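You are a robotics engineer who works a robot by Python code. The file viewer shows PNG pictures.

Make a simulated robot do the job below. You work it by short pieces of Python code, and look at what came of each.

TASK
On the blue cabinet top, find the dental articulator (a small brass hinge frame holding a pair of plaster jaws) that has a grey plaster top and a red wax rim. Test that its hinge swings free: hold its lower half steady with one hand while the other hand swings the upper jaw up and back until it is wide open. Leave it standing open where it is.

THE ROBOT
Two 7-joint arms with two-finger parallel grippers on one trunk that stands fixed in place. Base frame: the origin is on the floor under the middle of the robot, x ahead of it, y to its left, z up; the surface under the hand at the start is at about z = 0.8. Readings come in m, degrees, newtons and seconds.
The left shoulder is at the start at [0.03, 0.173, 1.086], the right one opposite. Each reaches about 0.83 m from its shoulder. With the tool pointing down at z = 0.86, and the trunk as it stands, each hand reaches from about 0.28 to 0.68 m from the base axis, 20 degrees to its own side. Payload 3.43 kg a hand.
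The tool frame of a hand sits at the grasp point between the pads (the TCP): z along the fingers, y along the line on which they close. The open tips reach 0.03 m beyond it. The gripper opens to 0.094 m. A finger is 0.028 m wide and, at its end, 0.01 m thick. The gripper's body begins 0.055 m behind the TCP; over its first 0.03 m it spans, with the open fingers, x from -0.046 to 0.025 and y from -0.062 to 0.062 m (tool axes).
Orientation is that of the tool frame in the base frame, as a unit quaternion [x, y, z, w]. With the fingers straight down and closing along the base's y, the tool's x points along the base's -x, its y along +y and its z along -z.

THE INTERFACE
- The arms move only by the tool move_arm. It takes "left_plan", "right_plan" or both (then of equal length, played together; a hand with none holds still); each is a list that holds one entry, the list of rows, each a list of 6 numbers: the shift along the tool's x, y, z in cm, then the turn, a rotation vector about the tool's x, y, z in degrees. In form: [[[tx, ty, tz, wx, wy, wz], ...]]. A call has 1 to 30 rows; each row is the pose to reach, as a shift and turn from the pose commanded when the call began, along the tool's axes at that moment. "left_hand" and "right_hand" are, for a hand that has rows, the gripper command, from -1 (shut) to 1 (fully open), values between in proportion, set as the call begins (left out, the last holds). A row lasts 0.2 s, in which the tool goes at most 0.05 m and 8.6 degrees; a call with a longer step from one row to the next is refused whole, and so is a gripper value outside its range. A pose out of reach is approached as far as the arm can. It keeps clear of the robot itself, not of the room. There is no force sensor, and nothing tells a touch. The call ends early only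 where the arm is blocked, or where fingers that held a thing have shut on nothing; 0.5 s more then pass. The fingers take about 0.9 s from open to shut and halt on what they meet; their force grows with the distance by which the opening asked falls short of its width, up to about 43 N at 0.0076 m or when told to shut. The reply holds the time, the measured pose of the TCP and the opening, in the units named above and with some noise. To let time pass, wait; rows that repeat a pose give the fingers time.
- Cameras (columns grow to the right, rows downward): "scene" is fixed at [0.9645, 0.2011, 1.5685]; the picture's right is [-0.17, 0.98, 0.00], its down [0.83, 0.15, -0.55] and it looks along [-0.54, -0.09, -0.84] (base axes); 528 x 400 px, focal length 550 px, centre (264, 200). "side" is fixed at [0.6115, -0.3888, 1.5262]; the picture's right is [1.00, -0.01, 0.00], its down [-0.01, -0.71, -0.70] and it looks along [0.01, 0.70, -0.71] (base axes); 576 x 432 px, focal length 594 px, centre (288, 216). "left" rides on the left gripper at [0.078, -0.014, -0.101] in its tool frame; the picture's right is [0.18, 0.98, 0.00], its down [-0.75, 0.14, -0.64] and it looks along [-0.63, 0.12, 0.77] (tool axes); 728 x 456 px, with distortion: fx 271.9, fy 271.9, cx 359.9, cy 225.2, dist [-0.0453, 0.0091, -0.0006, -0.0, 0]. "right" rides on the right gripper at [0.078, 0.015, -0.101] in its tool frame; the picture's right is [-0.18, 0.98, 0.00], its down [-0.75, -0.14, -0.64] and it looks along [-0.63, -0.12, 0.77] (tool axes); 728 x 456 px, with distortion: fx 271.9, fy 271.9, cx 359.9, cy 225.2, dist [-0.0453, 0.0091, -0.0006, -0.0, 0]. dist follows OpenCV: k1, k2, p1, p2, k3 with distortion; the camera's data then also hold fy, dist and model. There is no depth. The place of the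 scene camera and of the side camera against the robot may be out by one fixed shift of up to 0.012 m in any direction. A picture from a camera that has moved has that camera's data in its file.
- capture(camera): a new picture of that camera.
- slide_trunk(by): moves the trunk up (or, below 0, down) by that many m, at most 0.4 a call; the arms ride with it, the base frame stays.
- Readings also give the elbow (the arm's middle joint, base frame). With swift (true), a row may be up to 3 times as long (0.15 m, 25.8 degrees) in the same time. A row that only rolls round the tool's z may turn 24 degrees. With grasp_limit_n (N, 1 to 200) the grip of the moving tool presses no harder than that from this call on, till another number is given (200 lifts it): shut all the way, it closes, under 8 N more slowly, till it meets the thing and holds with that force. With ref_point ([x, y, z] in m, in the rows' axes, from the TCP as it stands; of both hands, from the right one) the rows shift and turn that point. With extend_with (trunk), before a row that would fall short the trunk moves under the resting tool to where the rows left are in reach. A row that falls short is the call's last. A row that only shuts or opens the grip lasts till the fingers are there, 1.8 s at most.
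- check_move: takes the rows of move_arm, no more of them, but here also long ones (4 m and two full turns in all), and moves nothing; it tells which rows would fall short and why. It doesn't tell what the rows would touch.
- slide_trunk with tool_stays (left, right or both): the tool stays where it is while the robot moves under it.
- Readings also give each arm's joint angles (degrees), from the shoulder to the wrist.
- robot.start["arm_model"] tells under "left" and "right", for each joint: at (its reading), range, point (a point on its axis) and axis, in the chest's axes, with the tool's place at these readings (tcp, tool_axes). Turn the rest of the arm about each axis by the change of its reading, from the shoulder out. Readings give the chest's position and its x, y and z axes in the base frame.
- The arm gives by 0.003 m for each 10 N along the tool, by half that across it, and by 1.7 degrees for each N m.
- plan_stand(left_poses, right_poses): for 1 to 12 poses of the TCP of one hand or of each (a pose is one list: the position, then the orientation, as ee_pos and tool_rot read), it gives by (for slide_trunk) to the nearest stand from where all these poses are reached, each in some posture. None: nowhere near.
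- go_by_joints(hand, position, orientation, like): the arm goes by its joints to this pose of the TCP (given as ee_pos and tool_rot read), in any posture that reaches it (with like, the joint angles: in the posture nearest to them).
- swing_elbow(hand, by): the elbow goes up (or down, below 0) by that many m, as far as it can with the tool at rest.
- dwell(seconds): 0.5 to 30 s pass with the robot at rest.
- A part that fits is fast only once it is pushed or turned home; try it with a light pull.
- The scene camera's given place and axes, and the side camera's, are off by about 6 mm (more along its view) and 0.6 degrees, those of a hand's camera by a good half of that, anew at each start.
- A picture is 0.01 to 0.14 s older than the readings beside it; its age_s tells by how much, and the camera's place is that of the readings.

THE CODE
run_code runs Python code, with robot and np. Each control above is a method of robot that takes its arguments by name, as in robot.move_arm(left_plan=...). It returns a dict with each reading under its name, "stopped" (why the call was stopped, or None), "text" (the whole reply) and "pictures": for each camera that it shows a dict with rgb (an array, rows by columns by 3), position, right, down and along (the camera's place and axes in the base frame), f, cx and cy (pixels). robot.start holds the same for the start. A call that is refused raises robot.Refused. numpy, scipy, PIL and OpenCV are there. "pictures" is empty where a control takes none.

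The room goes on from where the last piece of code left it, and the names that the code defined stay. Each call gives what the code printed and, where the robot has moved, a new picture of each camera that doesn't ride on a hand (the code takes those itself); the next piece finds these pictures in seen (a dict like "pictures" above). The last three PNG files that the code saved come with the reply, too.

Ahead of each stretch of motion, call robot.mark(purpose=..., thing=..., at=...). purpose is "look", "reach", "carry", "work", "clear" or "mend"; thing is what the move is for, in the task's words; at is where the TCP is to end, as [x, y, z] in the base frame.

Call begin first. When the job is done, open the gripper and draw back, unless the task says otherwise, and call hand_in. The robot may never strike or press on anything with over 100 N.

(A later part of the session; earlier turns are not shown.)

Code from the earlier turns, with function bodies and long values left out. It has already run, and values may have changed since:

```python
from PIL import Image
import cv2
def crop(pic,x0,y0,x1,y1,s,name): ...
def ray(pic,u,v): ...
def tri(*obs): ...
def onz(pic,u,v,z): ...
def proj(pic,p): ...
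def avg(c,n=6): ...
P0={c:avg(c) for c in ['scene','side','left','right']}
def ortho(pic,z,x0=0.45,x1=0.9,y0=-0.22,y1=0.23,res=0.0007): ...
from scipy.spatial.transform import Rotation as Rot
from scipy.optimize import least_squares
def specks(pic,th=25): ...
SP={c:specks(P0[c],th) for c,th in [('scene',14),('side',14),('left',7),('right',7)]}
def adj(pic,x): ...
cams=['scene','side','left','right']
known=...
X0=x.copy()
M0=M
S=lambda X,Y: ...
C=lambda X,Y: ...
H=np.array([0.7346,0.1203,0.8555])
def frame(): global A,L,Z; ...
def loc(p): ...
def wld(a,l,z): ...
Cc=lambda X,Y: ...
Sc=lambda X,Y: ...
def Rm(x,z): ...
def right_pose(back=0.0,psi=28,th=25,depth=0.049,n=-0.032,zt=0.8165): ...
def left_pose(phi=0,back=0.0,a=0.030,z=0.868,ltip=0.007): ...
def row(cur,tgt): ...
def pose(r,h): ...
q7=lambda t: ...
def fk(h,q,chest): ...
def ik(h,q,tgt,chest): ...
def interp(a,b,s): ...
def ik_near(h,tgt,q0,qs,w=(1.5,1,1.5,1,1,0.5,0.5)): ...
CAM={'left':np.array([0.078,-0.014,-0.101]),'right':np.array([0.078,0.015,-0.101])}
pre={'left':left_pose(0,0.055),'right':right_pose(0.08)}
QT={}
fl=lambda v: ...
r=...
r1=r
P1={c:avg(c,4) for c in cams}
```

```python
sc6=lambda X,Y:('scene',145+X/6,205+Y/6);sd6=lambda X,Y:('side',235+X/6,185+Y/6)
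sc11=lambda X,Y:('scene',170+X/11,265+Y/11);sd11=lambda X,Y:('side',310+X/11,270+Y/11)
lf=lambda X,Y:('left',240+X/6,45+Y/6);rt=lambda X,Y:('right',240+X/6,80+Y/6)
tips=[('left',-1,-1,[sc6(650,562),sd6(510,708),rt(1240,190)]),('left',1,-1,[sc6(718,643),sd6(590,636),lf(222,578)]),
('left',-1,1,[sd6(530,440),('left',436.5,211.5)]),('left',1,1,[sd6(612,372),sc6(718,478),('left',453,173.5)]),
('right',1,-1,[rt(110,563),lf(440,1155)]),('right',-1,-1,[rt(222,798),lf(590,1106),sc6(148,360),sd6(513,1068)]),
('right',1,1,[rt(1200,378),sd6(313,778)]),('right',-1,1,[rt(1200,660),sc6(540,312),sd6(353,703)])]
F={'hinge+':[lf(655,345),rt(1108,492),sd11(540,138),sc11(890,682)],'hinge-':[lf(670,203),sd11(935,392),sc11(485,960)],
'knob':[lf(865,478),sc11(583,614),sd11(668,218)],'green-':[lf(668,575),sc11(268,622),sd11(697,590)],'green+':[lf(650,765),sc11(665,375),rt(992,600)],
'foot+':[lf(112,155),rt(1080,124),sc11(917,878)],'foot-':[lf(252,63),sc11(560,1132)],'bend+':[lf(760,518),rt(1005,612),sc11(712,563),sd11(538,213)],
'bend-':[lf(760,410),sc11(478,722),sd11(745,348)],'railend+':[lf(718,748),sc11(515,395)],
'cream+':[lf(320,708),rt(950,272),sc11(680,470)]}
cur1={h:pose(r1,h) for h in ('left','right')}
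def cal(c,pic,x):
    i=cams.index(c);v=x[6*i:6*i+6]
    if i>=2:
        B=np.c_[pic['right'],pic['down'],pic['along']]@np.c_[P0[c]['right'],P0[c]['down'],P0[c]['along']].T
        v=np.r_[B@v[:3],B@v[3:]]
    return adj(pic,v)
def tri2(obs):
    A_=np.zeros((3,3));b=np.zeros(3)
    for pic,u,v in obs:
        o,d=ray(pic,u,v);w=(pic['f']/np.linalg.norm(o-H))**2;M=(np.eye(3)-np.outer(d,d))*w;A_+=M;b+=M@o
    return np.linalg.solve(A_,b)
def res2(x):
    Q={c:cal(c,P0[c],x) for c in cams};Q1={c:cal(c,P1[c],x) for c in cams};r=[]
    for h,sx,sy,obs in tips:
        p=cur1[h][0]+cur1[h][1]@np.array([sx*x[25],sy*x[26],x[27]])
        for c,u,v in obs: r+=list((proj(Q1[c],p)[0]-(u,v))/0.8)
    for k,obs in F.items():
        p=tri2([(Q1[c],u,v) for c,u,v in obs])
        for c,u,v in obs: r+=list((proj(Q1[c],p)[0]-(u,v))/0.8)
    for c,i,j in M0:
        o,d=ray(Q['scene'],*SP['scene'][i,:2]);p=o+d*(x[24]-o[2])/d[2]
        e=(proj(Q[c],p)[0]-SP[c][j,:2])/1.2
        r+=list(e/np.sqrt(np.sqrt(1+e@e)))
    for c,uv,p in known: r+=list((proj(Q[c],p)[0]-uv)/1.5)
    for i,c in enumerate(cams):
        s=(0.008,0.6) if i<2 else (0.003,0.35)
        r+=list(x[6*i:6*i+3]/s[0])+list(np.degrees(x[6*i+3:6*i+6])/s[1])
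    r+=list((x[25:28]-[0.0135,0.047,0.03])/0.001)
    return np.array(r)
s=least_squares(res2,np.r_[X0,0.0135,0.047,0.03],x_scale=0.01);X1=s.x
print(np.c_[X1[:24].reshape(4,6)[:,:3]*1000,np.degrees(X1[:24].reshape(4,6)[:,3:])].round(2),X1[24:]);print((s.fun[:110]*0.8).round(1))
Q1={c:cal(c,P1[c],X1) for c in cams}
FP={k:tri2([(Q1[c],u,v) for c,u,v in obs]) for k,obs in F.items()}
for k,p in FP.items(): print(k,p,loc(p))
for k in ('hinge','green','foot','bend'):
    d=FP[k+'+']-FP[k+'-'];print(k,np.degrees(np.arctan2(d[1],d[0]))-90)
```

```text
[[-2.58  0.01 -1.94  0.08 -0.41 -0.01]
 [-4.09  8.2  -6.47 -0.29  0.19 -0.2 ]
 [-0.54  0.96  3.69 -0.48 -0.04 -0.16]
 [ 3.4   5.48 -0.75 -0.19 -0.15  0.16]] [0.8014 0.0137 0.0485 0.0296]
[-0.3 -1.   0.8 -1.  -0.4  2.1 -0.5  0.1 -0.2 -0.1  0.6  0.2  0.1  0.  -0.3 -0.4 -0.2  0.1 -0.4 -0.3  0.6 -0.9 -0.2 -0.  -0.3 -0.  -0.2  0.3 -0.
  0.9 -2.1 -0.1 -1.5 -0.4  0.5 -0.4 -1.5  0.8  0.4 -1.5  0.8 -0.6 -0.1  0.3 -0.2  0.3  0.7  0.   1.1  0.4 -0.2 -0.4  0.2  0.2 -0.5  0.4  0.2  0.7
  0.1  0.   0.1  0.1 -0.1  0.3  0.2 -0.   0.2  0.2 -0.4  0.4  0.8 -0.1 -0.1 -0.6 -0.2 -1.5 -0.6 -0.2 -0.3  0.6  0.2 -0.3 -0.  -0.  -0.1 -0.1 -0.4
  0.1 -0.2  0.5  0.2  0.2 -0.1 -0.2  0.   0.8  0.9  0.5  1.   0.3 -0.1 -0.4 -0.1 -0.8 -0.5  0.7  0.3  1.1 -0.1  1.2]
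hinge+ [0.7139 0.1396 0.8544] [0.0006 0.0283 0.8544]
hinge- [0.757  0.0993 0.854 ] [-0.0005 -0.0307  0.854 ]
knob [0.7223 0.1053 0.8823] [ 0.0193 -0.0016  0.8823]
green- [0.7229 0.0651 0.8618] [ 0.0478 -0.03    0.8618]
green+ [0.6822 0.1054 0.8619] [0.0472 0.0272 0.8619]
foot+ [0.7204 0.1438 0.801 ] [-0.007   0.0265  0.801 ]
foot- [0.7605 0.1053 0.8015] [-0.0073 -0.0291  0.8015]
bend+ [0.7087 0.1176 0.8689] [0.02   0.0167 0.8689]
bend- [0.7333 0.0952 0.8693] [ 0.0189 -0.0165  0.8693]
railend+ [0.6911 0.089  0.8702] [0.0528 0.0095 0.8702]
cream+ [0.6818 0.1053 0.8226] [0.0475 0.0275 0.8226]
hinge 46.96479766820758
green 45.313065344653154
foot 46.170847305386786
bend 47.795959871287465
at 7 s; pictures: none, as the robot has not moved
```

```python
H=np.array([0.7354,0.1195,0.8542]);yaw=np.radians(46.2);frame()
o=lambda t,z:loc(onz(Q1[t[0]],t[1],t[2],z))
g=np.array([o(sc11(*c),0.862) for c in [(268,622),(665,375),(635,280),(535,190),(330,92),(215,125),(122,225),(108,350)]]+[o(sd11(*c),0.862) for c in [(697,590),(600,720),(460,785),(320,810),(190,760),(115,630),(220,378)]])
bs=np.array([o(sd11(*c),0.802) for c in [(650,900),(610,975),(470,1070),(290,1100),(200,1045),(100,985),(80,915)]]+[o(sc11(*c),0.802) for c in [(320,800),(210,720)]])
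ps=np.radians(28);DN=np.array([[np.cos(ps),np.sin(ps)],[-np.sin(ps),np.cos(ps)]])
print(np.c_[g,g[:,:2]@DN.T]);print(np.c_[bs,bs[:,:2]@DN.T])
# silhouette rays of the lower half in the right camera, at the contact depths
hh=np.cos(ps)*A+np.sin(ps)*L
for t,dep in [(rt(935,70),0.058),(rt(950,220),0.058),(rt(337,155),0.064),(rt(375,280),0.064),(rt(447,630),0.064),(rt(590,200),0.10),(rt(600,295),0.10),(rt(660,580),0.10)]:
    oo,d=ray(Q1['right'],t[1],t[2]);p=oo+d*((H+dep*hh-oo)@hh)/(d@hh);l_=loc(p);print(l_,DN@l_[:2])
def box(T,xr,yr,zr):
    return np.array([T[0]+T[1]@np.array([x,y,z]) for x in xr for y in yr for z in zr])
E=[(i,j) for i in range(8) for j in range(i) if bin(i^j).count('1')==1]
def draw(pic,x0,y0,x1,y1,s,boxes):
    im=np.array(Image.fromarray(pic['rgb'][y0:y1,x0:x1]).resize(((x1-x0)*s,(y1-y0)*s),Image.BICUBIC))
    for b,col in boxes:
        uv=((proj(pic,b)-(x0,y0))*s).round().astype(int)
        for i,j in E: cv2.line(im,tuple(map(int,uv[i])),tuple(map(int,uv[j])),col,1,cv2.LINE_AA)
    return im
TR=right_pose(n=-0.0325,zt=0.8175);TL=left_pose(0,a=0.029,z=0.869,ltip=0.007)
B=[(box(TR,(-.014,.014),(s_*.035,s_*.045),(-0.02,.03)),(255,0,0)) for s_ in (1,-1)]+[(box(TL,(-.014,.014),(s_*.002,s_*.012),(0,.03)),(0,255,255)) for s_ in (1,-1)]
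Image.fromarray(np.hstack([draw(Q1['scene'],155,250,275,380,6,B),draw(Q1['side'],290,260,410,390,6,B)])).save('a.png')
Image.fromarray(draw(Q1['left'],220,45,400,290,5,B)).save('b.png')
Image.fromarray(draw(Q1['right'],240,80,480,230,5,B)).save('c.png')
print('edge',loc(onz(Q1['side'],222,431,0.801)),loc(onz(Q1['scene'],291,399,0.801)),'right cam at',loc(TR[0]+TR[1]@CAM['right']))
```

```text
[[ 0.0482 -0.0286  0.862   0.0291 -0.0479]
 [ 0.0462  0.0282  0.862   0.054   0.0032]
 [ 0.0589  0.0324  0.862   0.0672  0.001 ]
 [ 0.0764  0.029   0.862   0.0811 -0.0103]
 [ 0.1031  0.0155  0.862   0.0983 -0.0347]
 [ 0.1079  0.0011  0.862   0.0958 -0.0497]
 [ 0.1032 -0.0155  0.862   0.0838 -0.0621]
 [ 0.0899 -0.0258  0.862   0.0673 -0.065 ]
 [ 0.0472 -0.0286  0.862   0.0282 -0.0474]
 [ 0.0695 -0.0314  0.862   0.0466 -0.0604]
 [ 0.0878 -0.0249  0.862   0.0658 -0.0632]
 [ 0.1015 -0.0151  0.862   0.0825 -0.061 ]
 [ 0.1066  0.0004  0.862   0.0943 -0.0497]
 [ 0.099   0.0187  0.862   0.0962 -0.03  ]
 [ 0.0624  0.0333  0.862   0.0707  0.0001]]
[[ 0.0517 -0.0321  0.802   0.0306 -0.0526]
 [ 0.0635 -0.035   0.802   0.0396 -0.0607]
 [ 0.0858 -0.0306  0.802   0.0614 -0.0673]
 [ 0.1041 -0.017   0.802   0.0839 -0.0639]
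 [ 0.1058 -0.0039  0.802   0.0916 -0.0531]
 [ 0.108   0.0106  0.802   0.1003 -0.0413]
 [ 0.1022  0.019   0.802   0.0992 -0.0312]
 [ 0.0464 -0.0293  0.802   0.0272 -0.0477]
 [ 0.064  -0.0352  0.802   0.04   -0.0611]]
[0.0492 0.031  0.7987] [0.058  0.0043]
[0.0494 0.0306 0.816 ] [0.058  0.0038]
[ 0.0886 -0.0304  0.7961] [ 0.064  -0.0684]
[ 0.0879 -0.029   0.8111] [ 0.064  -0.0669]
[ 0.0879 -0.029   0.8549] [ 0.064  -0.0669]
[0.1042 0.017  0.8122] [ 0.1    -0.0339]
[0.1045 0.0164 0.8213] [ 0.1    -0.0346]
[0.104  0.0173 0.8504] [ 0.0999 -0.0336]
edge [0.267  0.0334 0.801 ] [-0.0973  0.0248  0.801 ] right cam at [0.1854 0.0788 0.8022]
at 7 s; pictures: a.png, b.png, c.png
```

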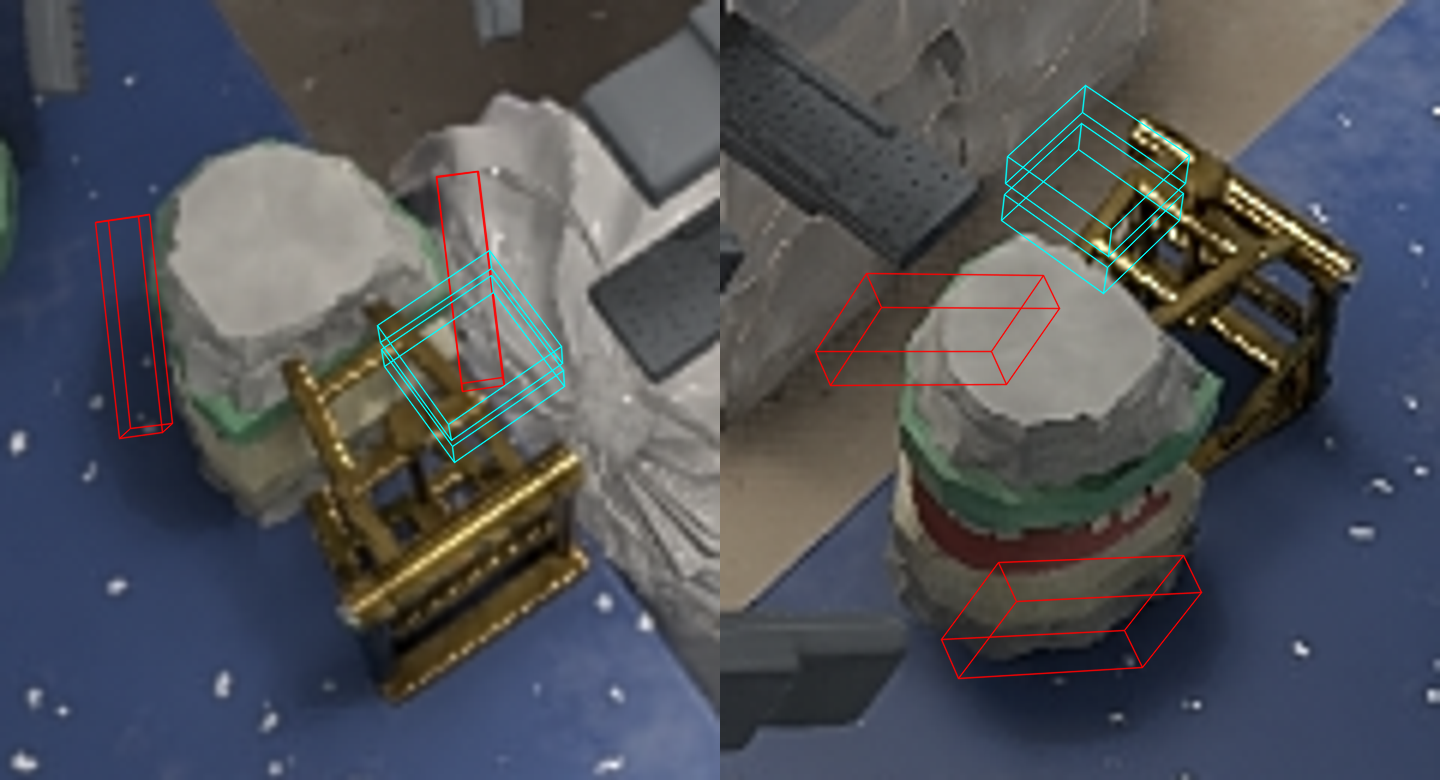

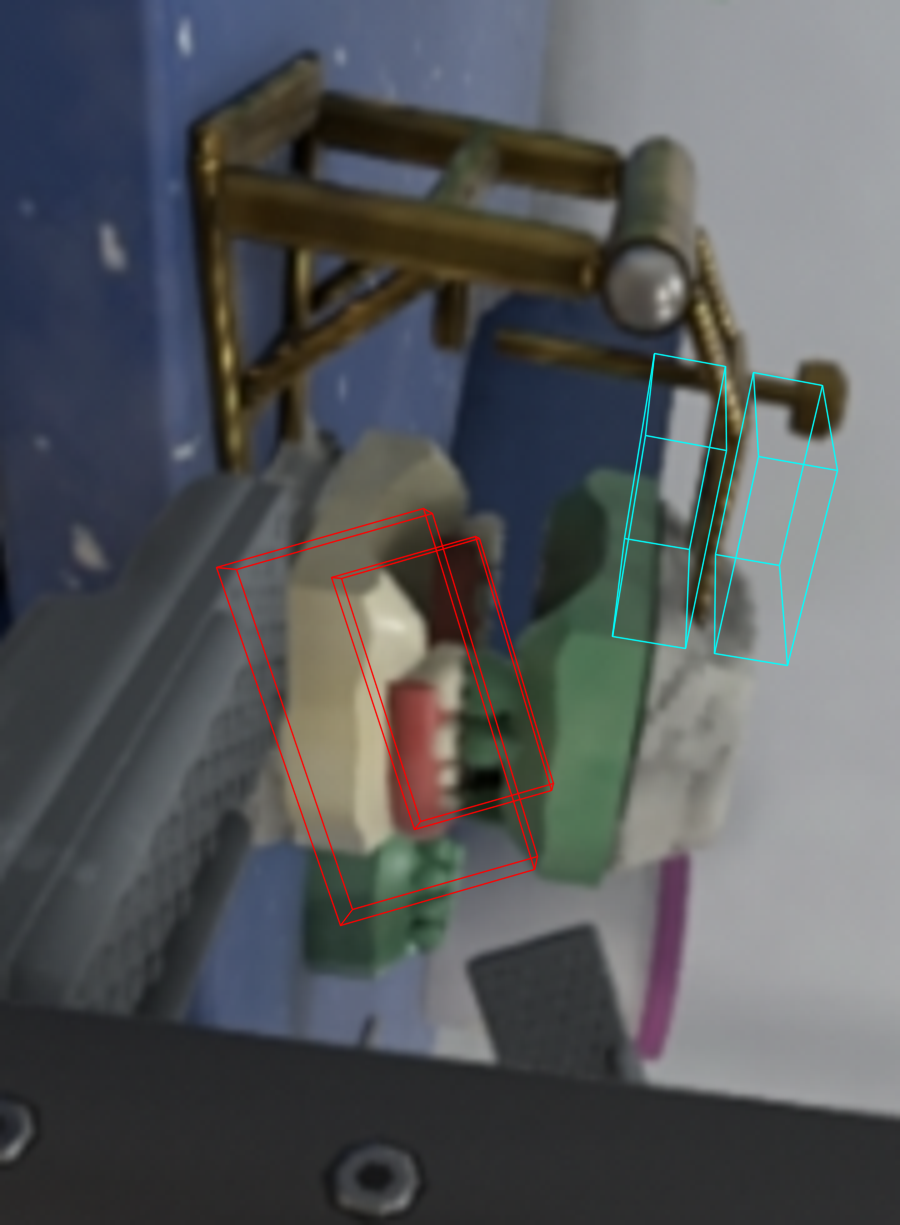

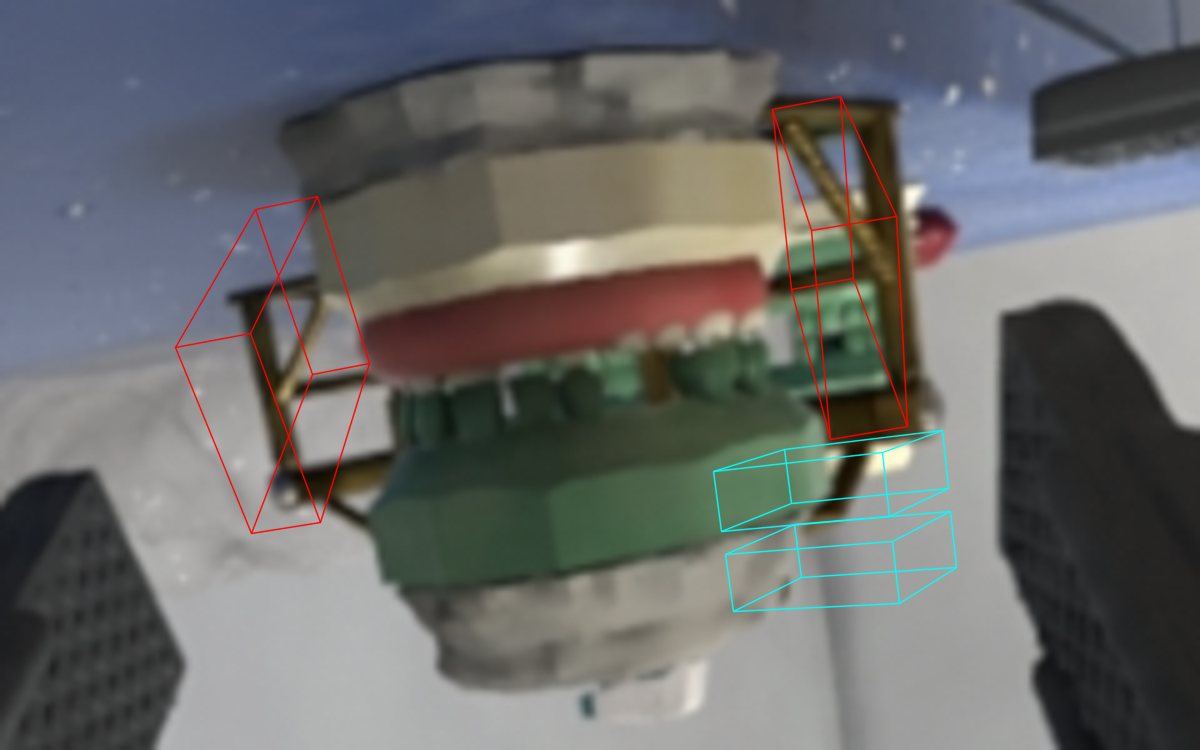

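```python
def ease(n): 
    t=np.arange(1,n+1)/n;return t*t*(3-2*t)
def meas(h,n=6):
    # tool pose from the hand camera's readings, averaged
    ps_=[robot.capture(camera=h) for _ in range(n)]
    if h+'_ee_pos' in ps_[0]:
        return np.mean([p[h+'_ee_pos'] for p in ps_],0),Rot.from_quat([p[h+'_tool_rot'] for p in ps_]).mean().as_matrix()
    return None
m=meas('right');print(m,pre['right'],cur1['right'])
c0=m or cur1['right']
TR=right_pose(th=21,n=-0.0315,depth=0.048,zt=0.8178)
rows=[row(c0,interp(c0,TR,s_)) for s_ in ease(8)]
ck=robot.check_move(right_plan=[rows]);print(ck['text'])
if 'every row is in reach' in ck['text']:
    robot.mark(purpose='reach',thing='lower half of the articulator',at=fl(TR[0]))
    r=robot.move_arm(right_plan=[rows]);print(r['text'],r['stopped'])
    print('error',row(pose(r,'right'),TR))
    P2={c:avg(c,2) for c in cams}
    crop(P2['left'],220,45,460,290,4,'a.png');crop(P2['right'],150,60,570,330,3,'b.png')
    Image.fromarray(np.hstack([draw(P2['scene'],140,240,280,380,5,[]),draw(P2['side'],260,270,410,410,5,[])])).save('c.png')
```

```text
None (array([0.6029, 0.0441, 0.863 ]), array([[-0.4022, -0.3074,  0.8624],
       [-0.1299,  0.9516,  0.2786],
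       [-0.9063,  0.    , -0.4226]])) (array([0.6029, 0.044 , 0.8637]), array([[-0.4018, -0.3074,  0.8626],
       [-0.129 ,  0.9516,  0.279 ],
       [-0.9066,  0.0008, -0.422 ]]))
every row is in reach
t: 8.8
left_ee_pos: [0.6472, 0.1624, 0.8692]
left_tool_rot: [0.651, 0.276, 0.276, 0.651]
left_opening: 0.0941
left_joint angles: [19.0, 71.4, -6.2, 75.4, -72.2, -68.6, -70.1]
left_elbow: [0.33, 0.2973, 1.1158]
right_ee_pos: [0.674, 0.0651, 0.8283]
right_tool_rot: [-0.131, 0.813, 0.09, 0.56]
right_opening: 0.094
right_joint angles: [-16.3, 79.5, -5.5, 77.3, 3.9, -40.5, -16.9]
right_elbow: [0.3439, -0.1001, 1.1372]
right joints allow a turn about the tool's z of: [290.0, -250.0]
trunk travel left (down, up): [-0.203, 0.207]
chest position: [-0.0006, -0.0007, 1.0852]
chest axes: [[1.0, 0.0, 0.0001], [0.0, 1.0, -0.0001], [-0.0001, 0.0001, 1.0]] None
error [0.0009830477438117324, 0.10021233627821183, -0.07310261731285499, 0.07811038080089201, 0.11518816660051115, 0.05321010186287291]
at 9 s; pictures: scene, side, a.png, b.png, c.png
```

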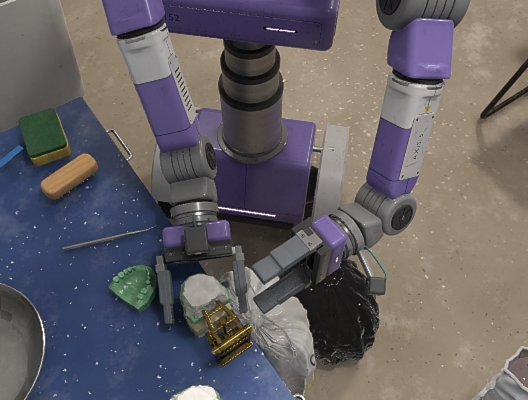

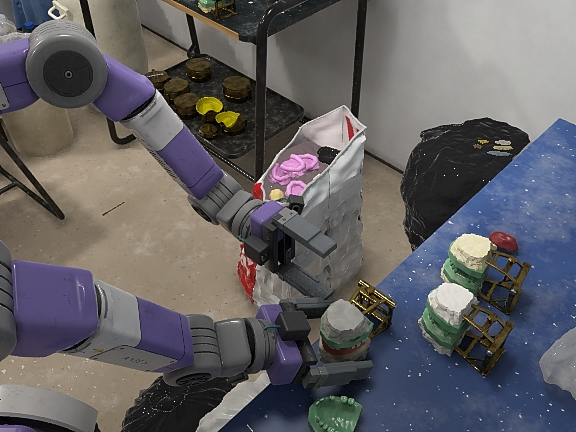

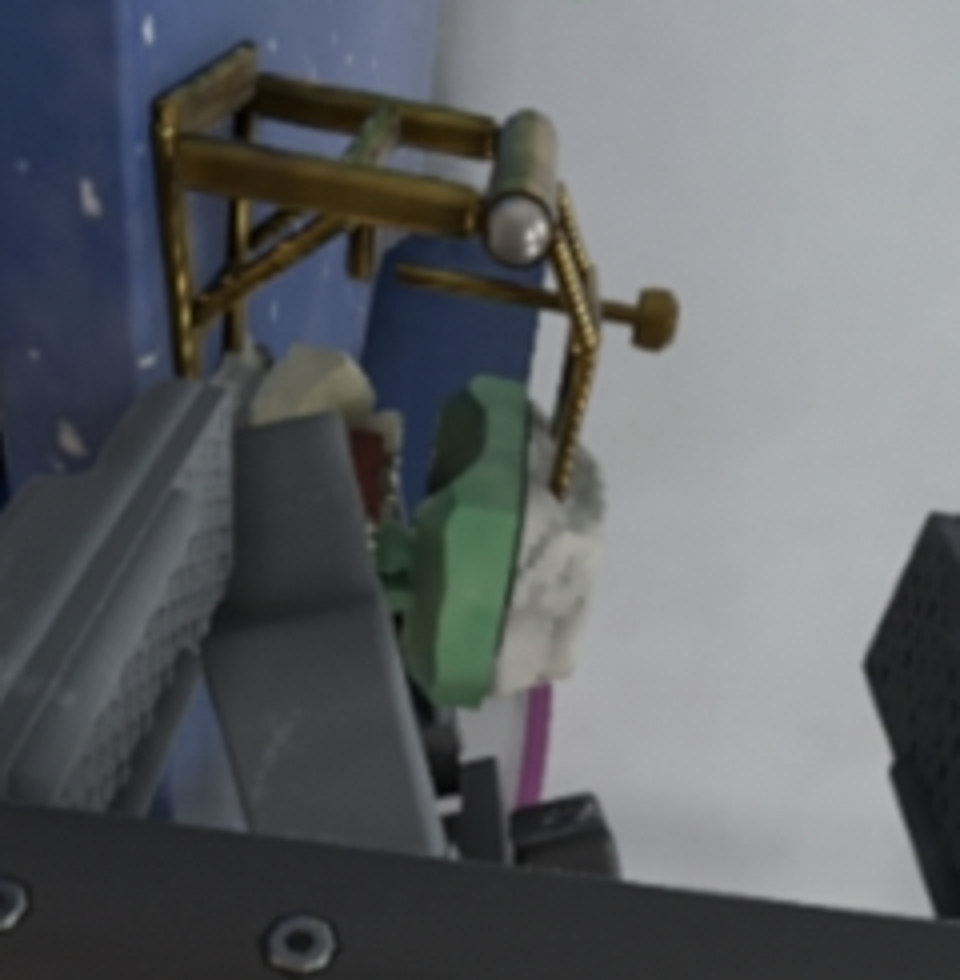

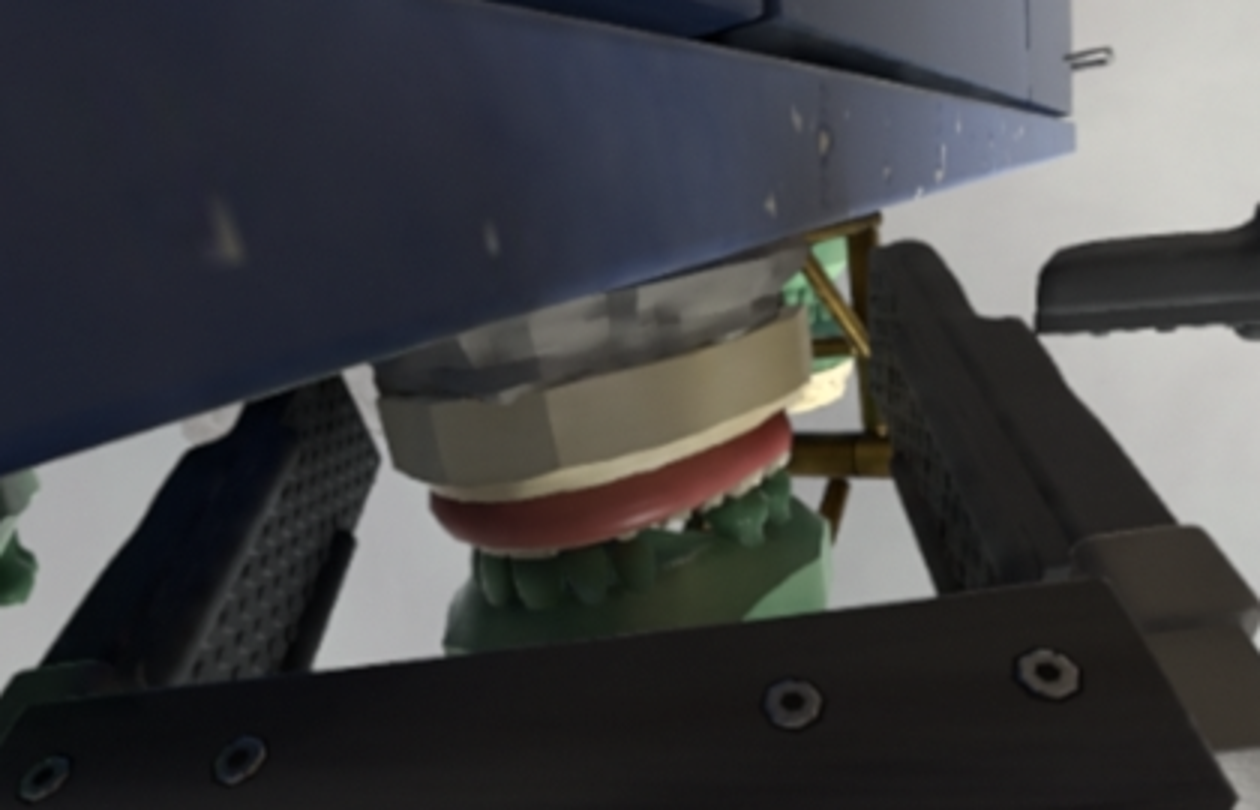

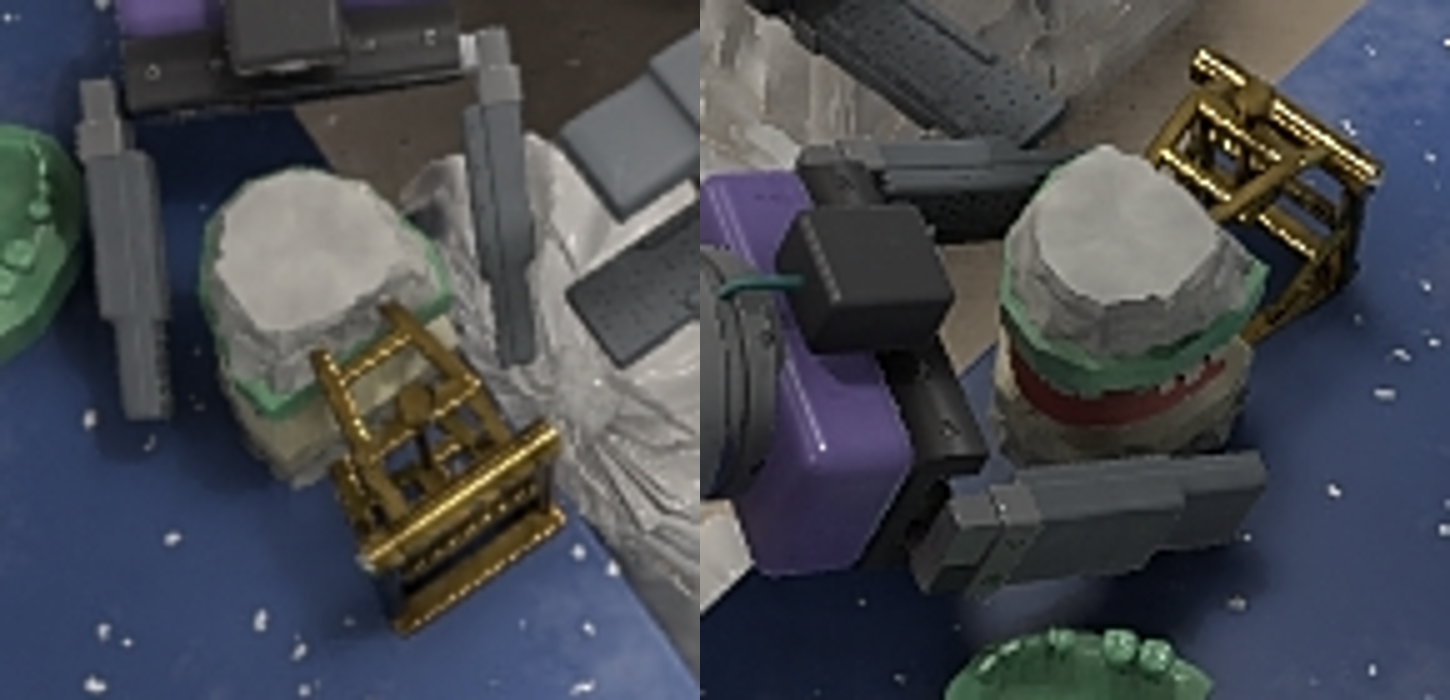

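```python
Z6=[0.0]*6
robot.mark(purpose='reach',thing='lower half of the articulator',at=fl(TR[0]))
r=robot.move_arm(right_plan=[[Z6]],left_plan=[[Z6]],right_hand=-1,left_hand=-0.53,grasp_limit_n=20);print(r['text'],r['stopped'])
def look(n=2):
    Pn={c:avg(c,n) for c in cams}
    crop(Pn['left'],220,45,460,290,4,'a.png');crop(Pn['right'],150,60,570,330,3,'b.png')
    Image.fromarray(np.hstack([draw(Pn['scene'],150,250,290,390,5,[]),draw(Pn['side'],290,250,440,390,5,[])])).save('c.png')
    return Pn
P3=look(3);r3=r
```

```text
t: 12.7
left_ee_pos: [0.6471, 0.1625, 0.8692]
left_tool_rot: [0.651, 0.276, 0.276, 0.651]
left_opening: 0.0224
left_joint angles: [19.1, 71.4, -6.2, 75.4, -72.2, -68.7, -70.2]
left_elbow: [0.33, 0.2973, 1.1158]
right_ee_pos: [0.6735, 0.0658, 0.828]
right_tool_rot: [-0.13, 0.814, 0.089, 0.559]
right_opening: 0.068
right_joint angles: [-16.6, 79.4, -5.6, 77.5, 4.3, -40.6, -17.1]
right_elbow: [0.3421, -0.0989, 1.1411]
left joints allow a turn about the tool's z of: [150.0, -240.0]
right joints allow a turn about the tool's z of: [290.0, -250.0]
trunk travel left (down, up): [-0.203, 0.207]
chest position: [-0.0005, -0.0008, 1.0852]
chest axes: [[1.0, 0.0, 0.0], [0.0, 1.0, 0.0], [0.0, 0.0, 1.0]] None
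at 13 s; pictures: scene, side, a.png, b.png, c.png
```

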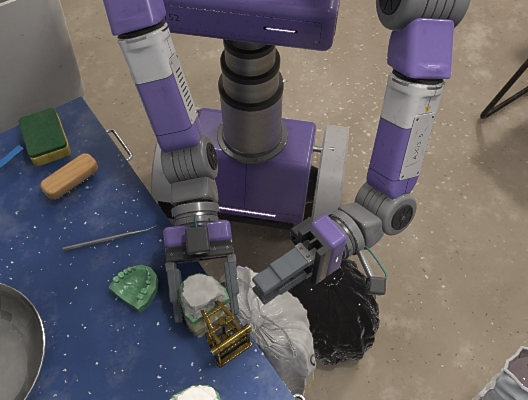

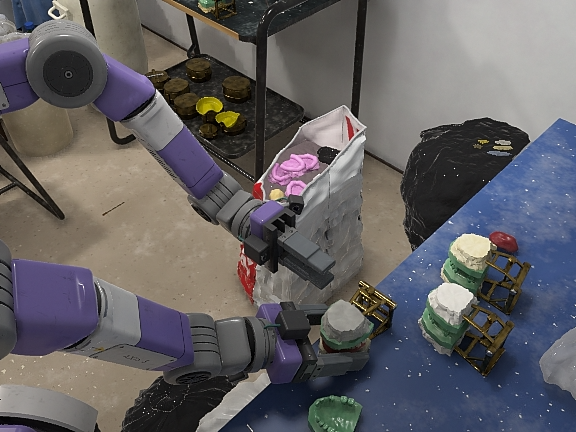

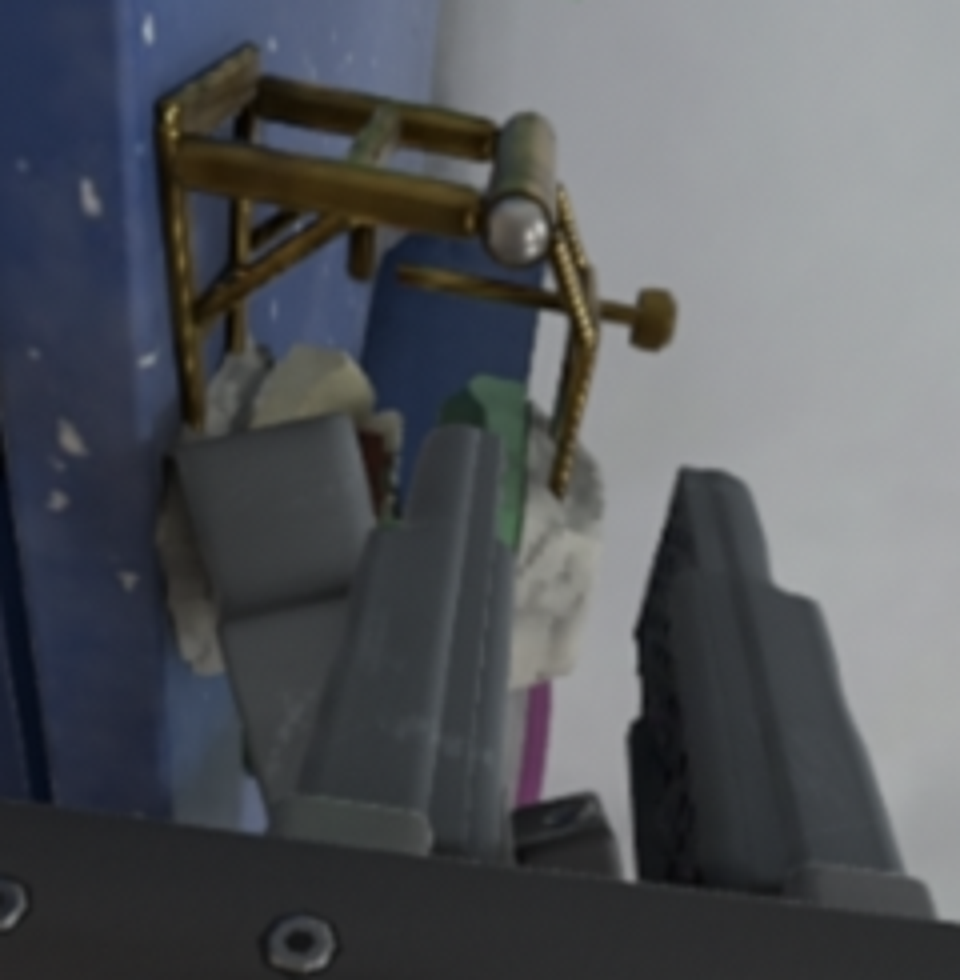

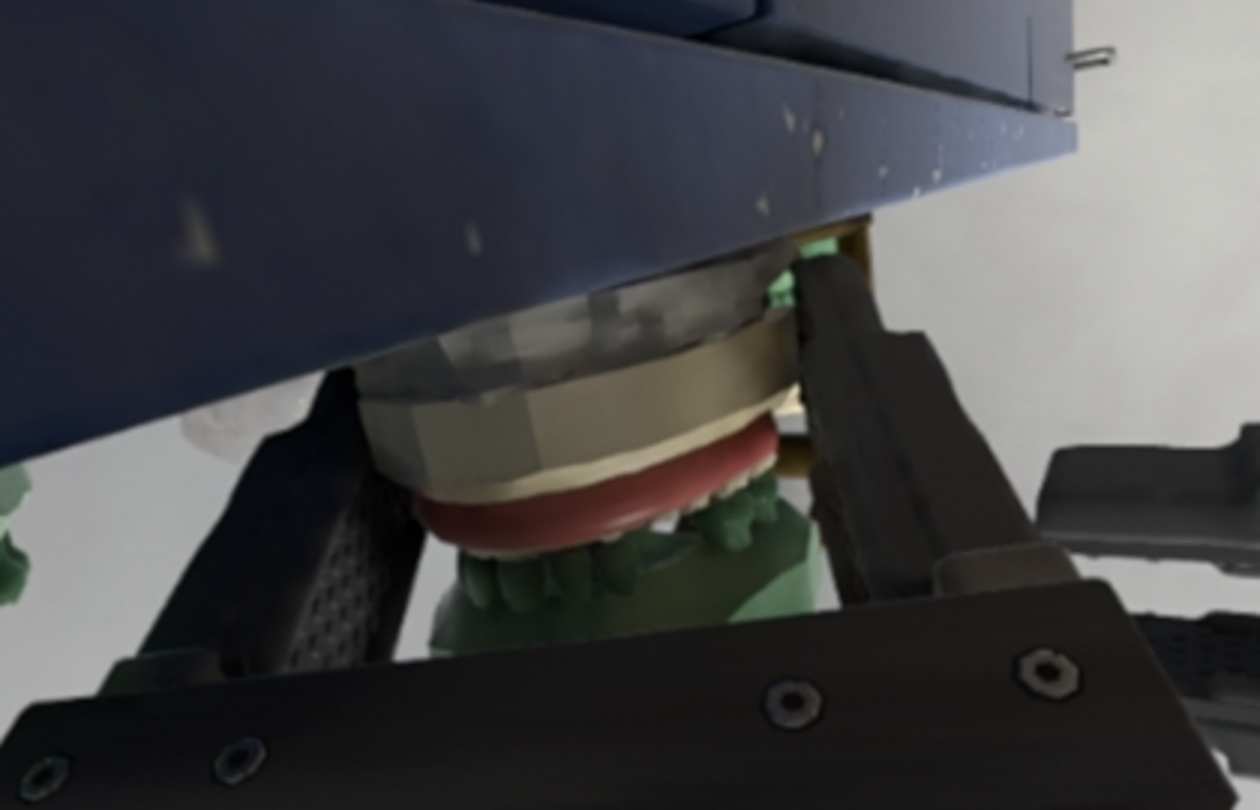

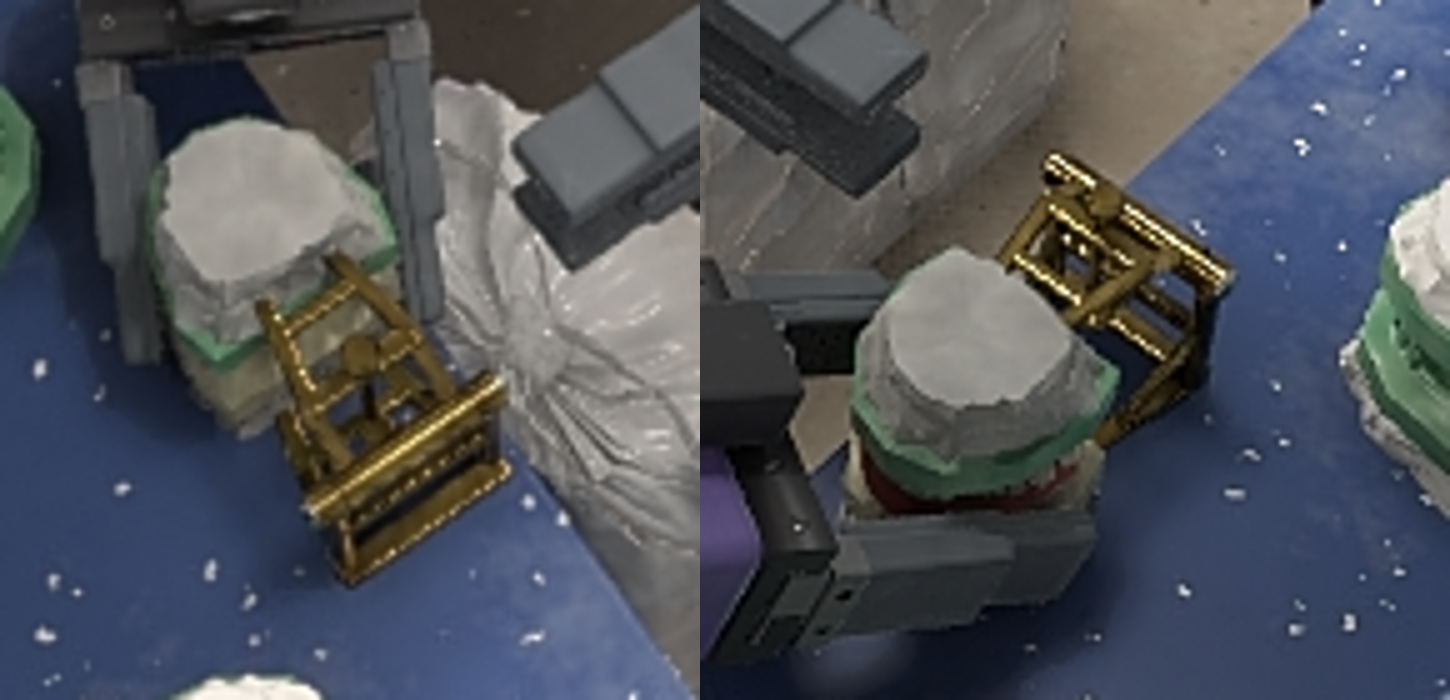

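```python
c0=pose(r3,'left')
GL=dict(a=0.0295,z=0.869,ltip=0.007)
TL=left_pose(0,**GL)
rows=[row(c0,interp(c0,TL,s_)) for s_ in ease(7)];print(rows[-1])
ck=robot.check_move(left_plan=[rows+[row(c0,left_pose(f,**GL)) for f in range(10,160,10)]]);print(ck['text'])
if 'every row is in reach' in ck['text']:
    robot.mark(purpose='reach',thing='upper jaw of the articulator',at=fl(TL[0]))
    r=robot.move_arm(left_plan=[rows]);print(r['text'],r['stopped'])
    print('error',np.array(row(pose(r,'left'),TL)),loc(r['left_ee_pos']))
    P4=look(3);r4=r
    crop(P4['left'],270,70,440,240,6,'a.png')
```

```text
[0.08267420989576599, -0.019999999999997582, 5.649051815640173, 4.945859782759625e-16, 0.2496918679385694, -1.1595405987341715e-15]
every row is in reach
t: 14.4
left_ee_pos: [0.6892, 0.1223, 0.8676]
left_tool_rot: [0.651, 0.277, 0.276, 0.651]
left_opening: 0.0224
left_joint angles: [14.9, 77.3, -4.8, 64.0, -70.8, -63.1, -65.3]
left_elbow: [0.341, 0.2688, 1.0898]
right_ee_pos: [0.6734, 0.0658, 0.828]
right_tool_rot: [-0.13, 0.814, 0.089, 0.559]
right_opening: 0.068
right_joint angles: [-16.6, 79.4, -5.6, 77.5, 4.4, -40.6, -17.1]
right_elbow: [0.3421, -0.0989, 1.1411]
left joints allow a turn about the tool's z of: [110.0, -240.0]
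trunk travel left (down, up): [-0.203, 0.207]
chest position: [-0.0005, -0.0009, 1.0852]
chest axes: [[1.0, 0.0, 0.0], [0.0, 1.0, 0.0001], [0.0, -0.0001, 1.0]] None
error [ 0.0449  0.14   -0.1719 -0.0318  0.1751  0.0745] [0.03   0.0353 0.8676]
at 14 s; pictures: scene, side, b.png, c.png, a.png
```

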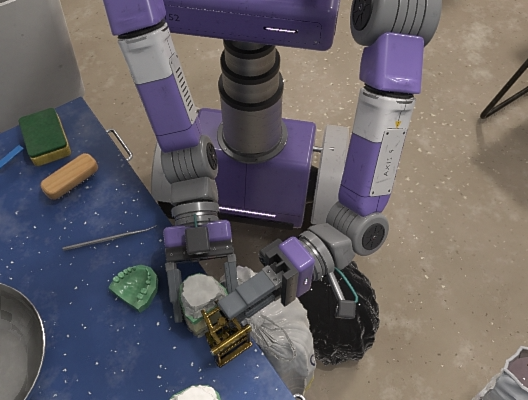

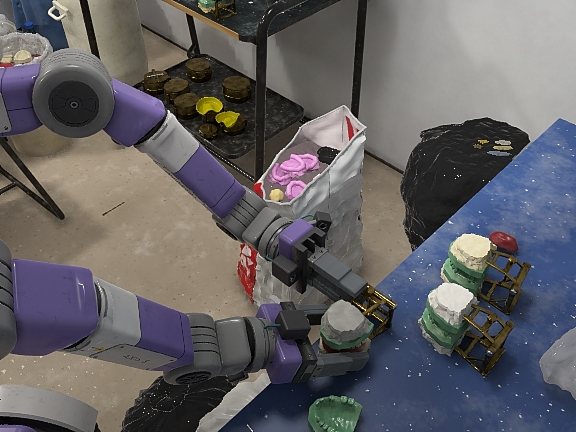

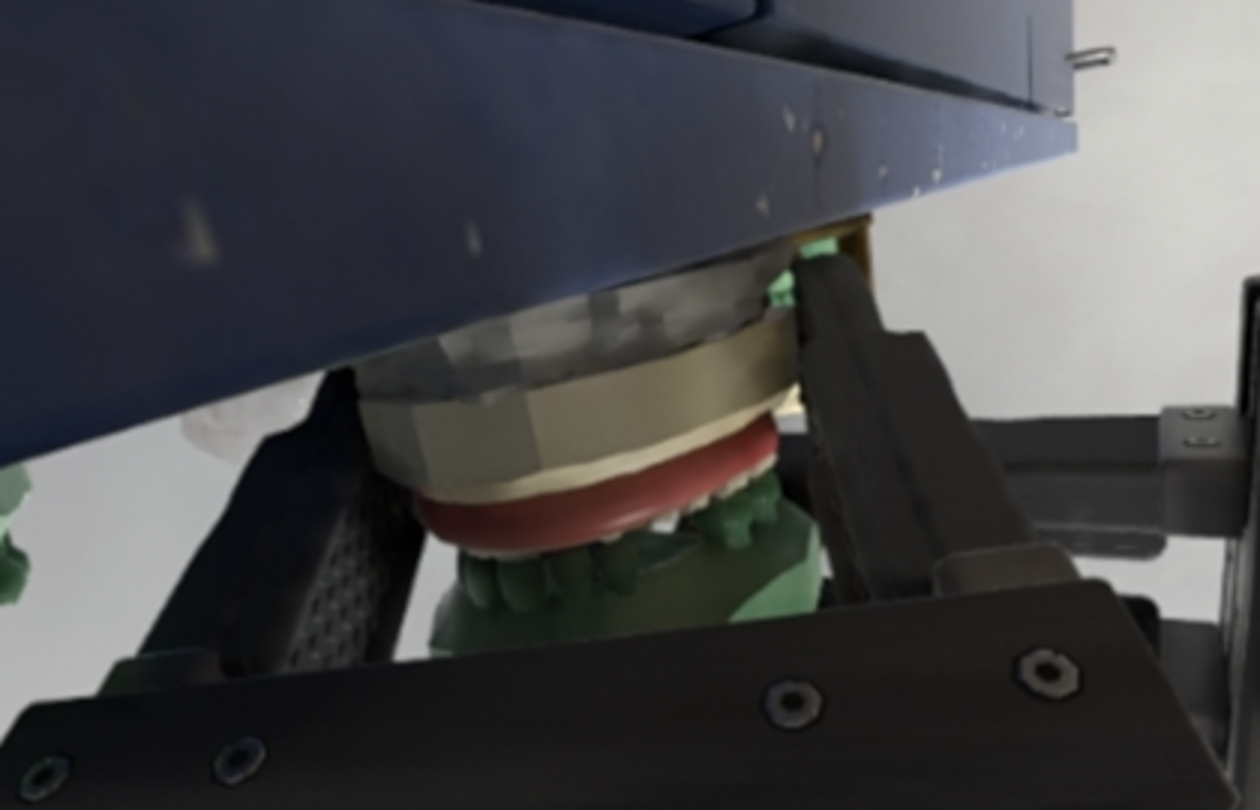

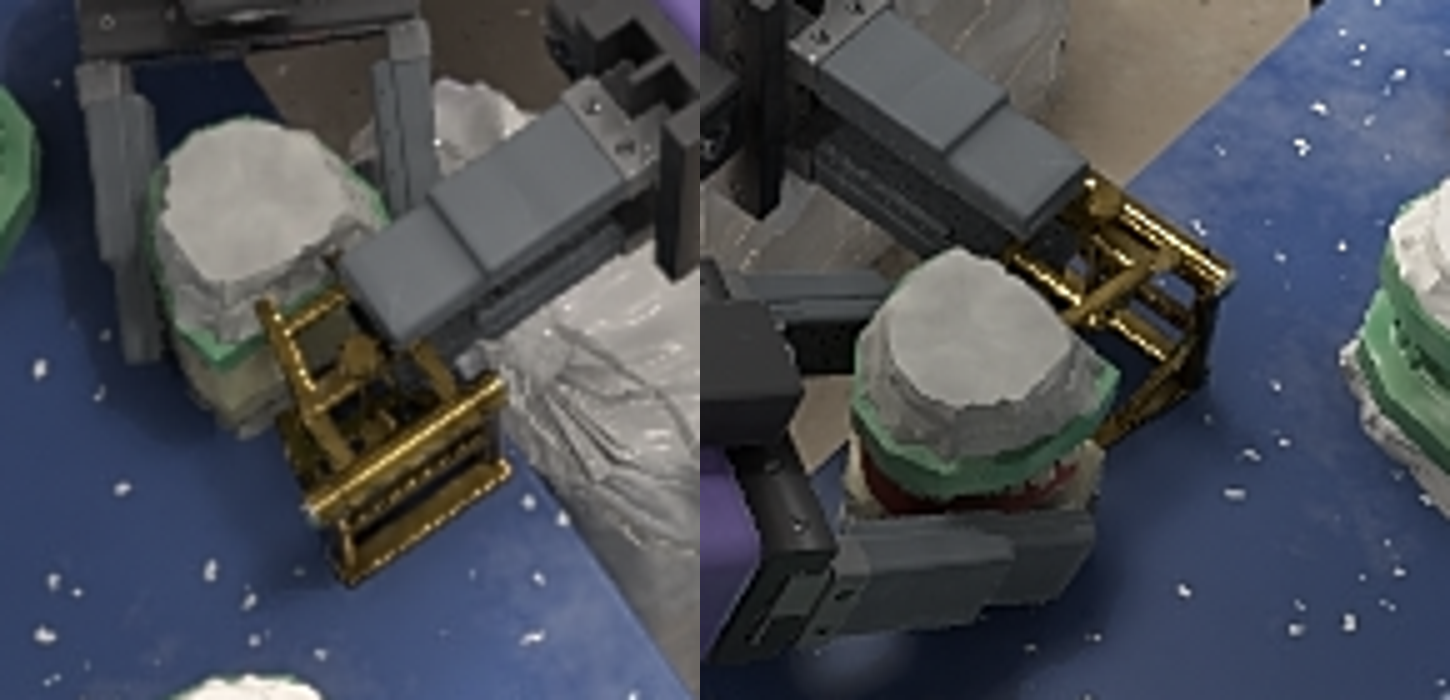

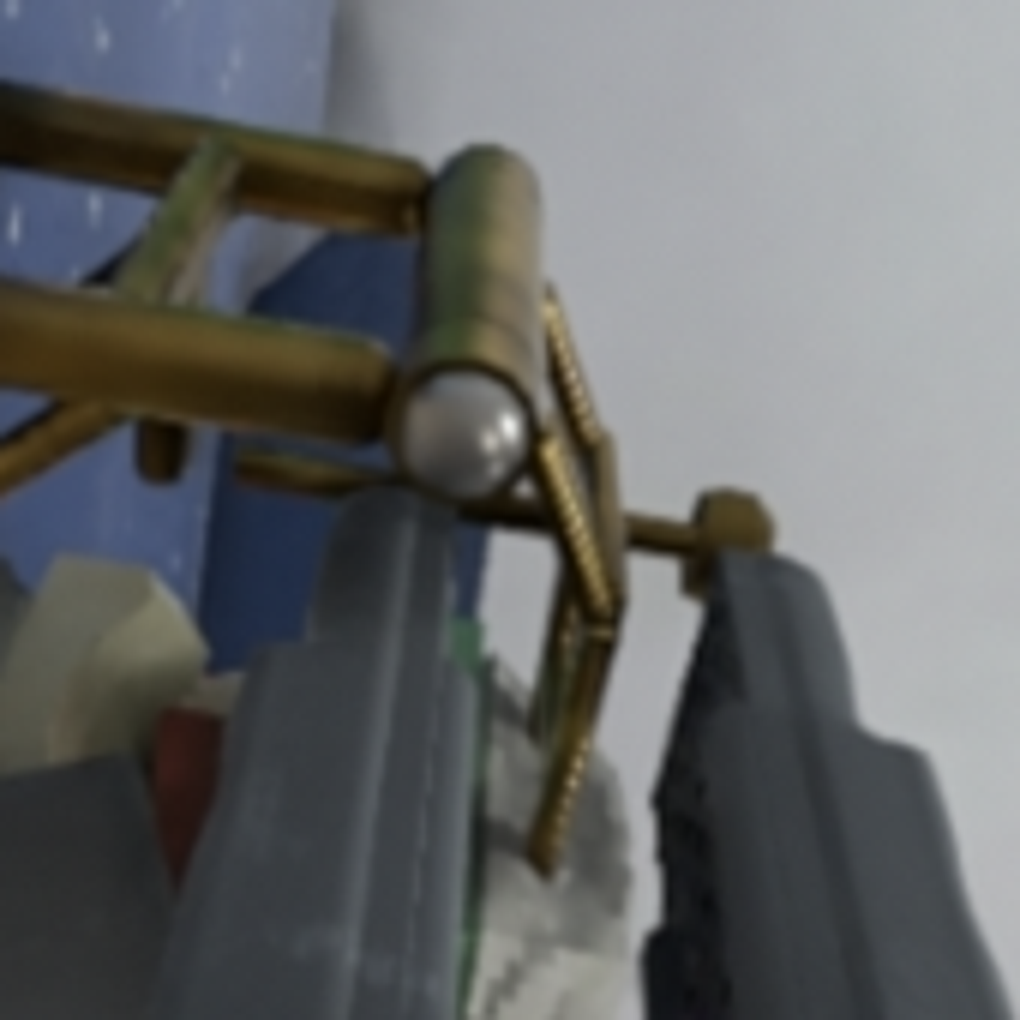

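```python
Q4=cal('left',P4['left'],X1)
print('pred',proj(Q4,FP['hinge+']),proj(Q4,FP['hinge-']),proj(Q4,FP['knob']),'seen',(347.5,142),(270+487/6,70+197/6),(270+728/6,70+545/6))
print(loc(tri2([(Q4,347.5,142)]+[(Q1[c],u,v) for c,u,v in F['hinge+']])))
robot.mark(purpose='reach',thing='upper jaw of the articulator',at=fl(r4['left_ee_pos']))
r=robot.move_arm(left_plan=[[Z6]],left_hand=-1,grasp_limit_n=15);print(r['text'],r['stopped'])
print(loc(r['left_ee_pos']))
P5=look(3);r5=r
crop(P5['left'],270,70,440,240,6,'a.png')
```

```text
pred [[341.3778 141.9571]] [[347.2202 100.617 ]] [[388.6245 160.7001]] seen (347.5, 142) (351.1666666666667, 102.83333333333334) (391.3333333333333, 160.83333333333331)
[0.0002 0.0292 0.8558]
t: 16.7
left_ee_pos: [0.6894, 0.1221, 0.8675]
left_tool_rot: [0.65, 0.276, 0.275, 0.652]
left_opening: 0.0062
left_joint angles: [14.9, 77.5, -4.8, 63.7, -70.9, -63.2, -65.1]
left_elbow: [0.3393, 0.2678, 1.091]
right_ee_pos: [0.6736, 0.0658, 0.828]
right_tool_rot: [-0.129, 0.814, 0.089, 0.559]
right_opening: 0.068
right_joint angles: [-16.6, 79.5, -5.6, 77.4, 4.6, -40.6, -17.2]
right_elbow: [0.3421, -0.0989, 1.1411]
left joints allow a turn about the tool's z of: [110.0, -240.0]
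trunk travel left (down, up): [-0.203, 0.207]
chest position: [-0.0006, -0.0008, 1.0852]
chest axes: [[1.0, 0.0, 0.0001], [0.0, 1.0, 0.0], [-0.0001, 0.0, 1.0]] None
[0.03   0.035  0.8675]
at 17 s; pictures: scene, side, b.png, c.png, a.png
```

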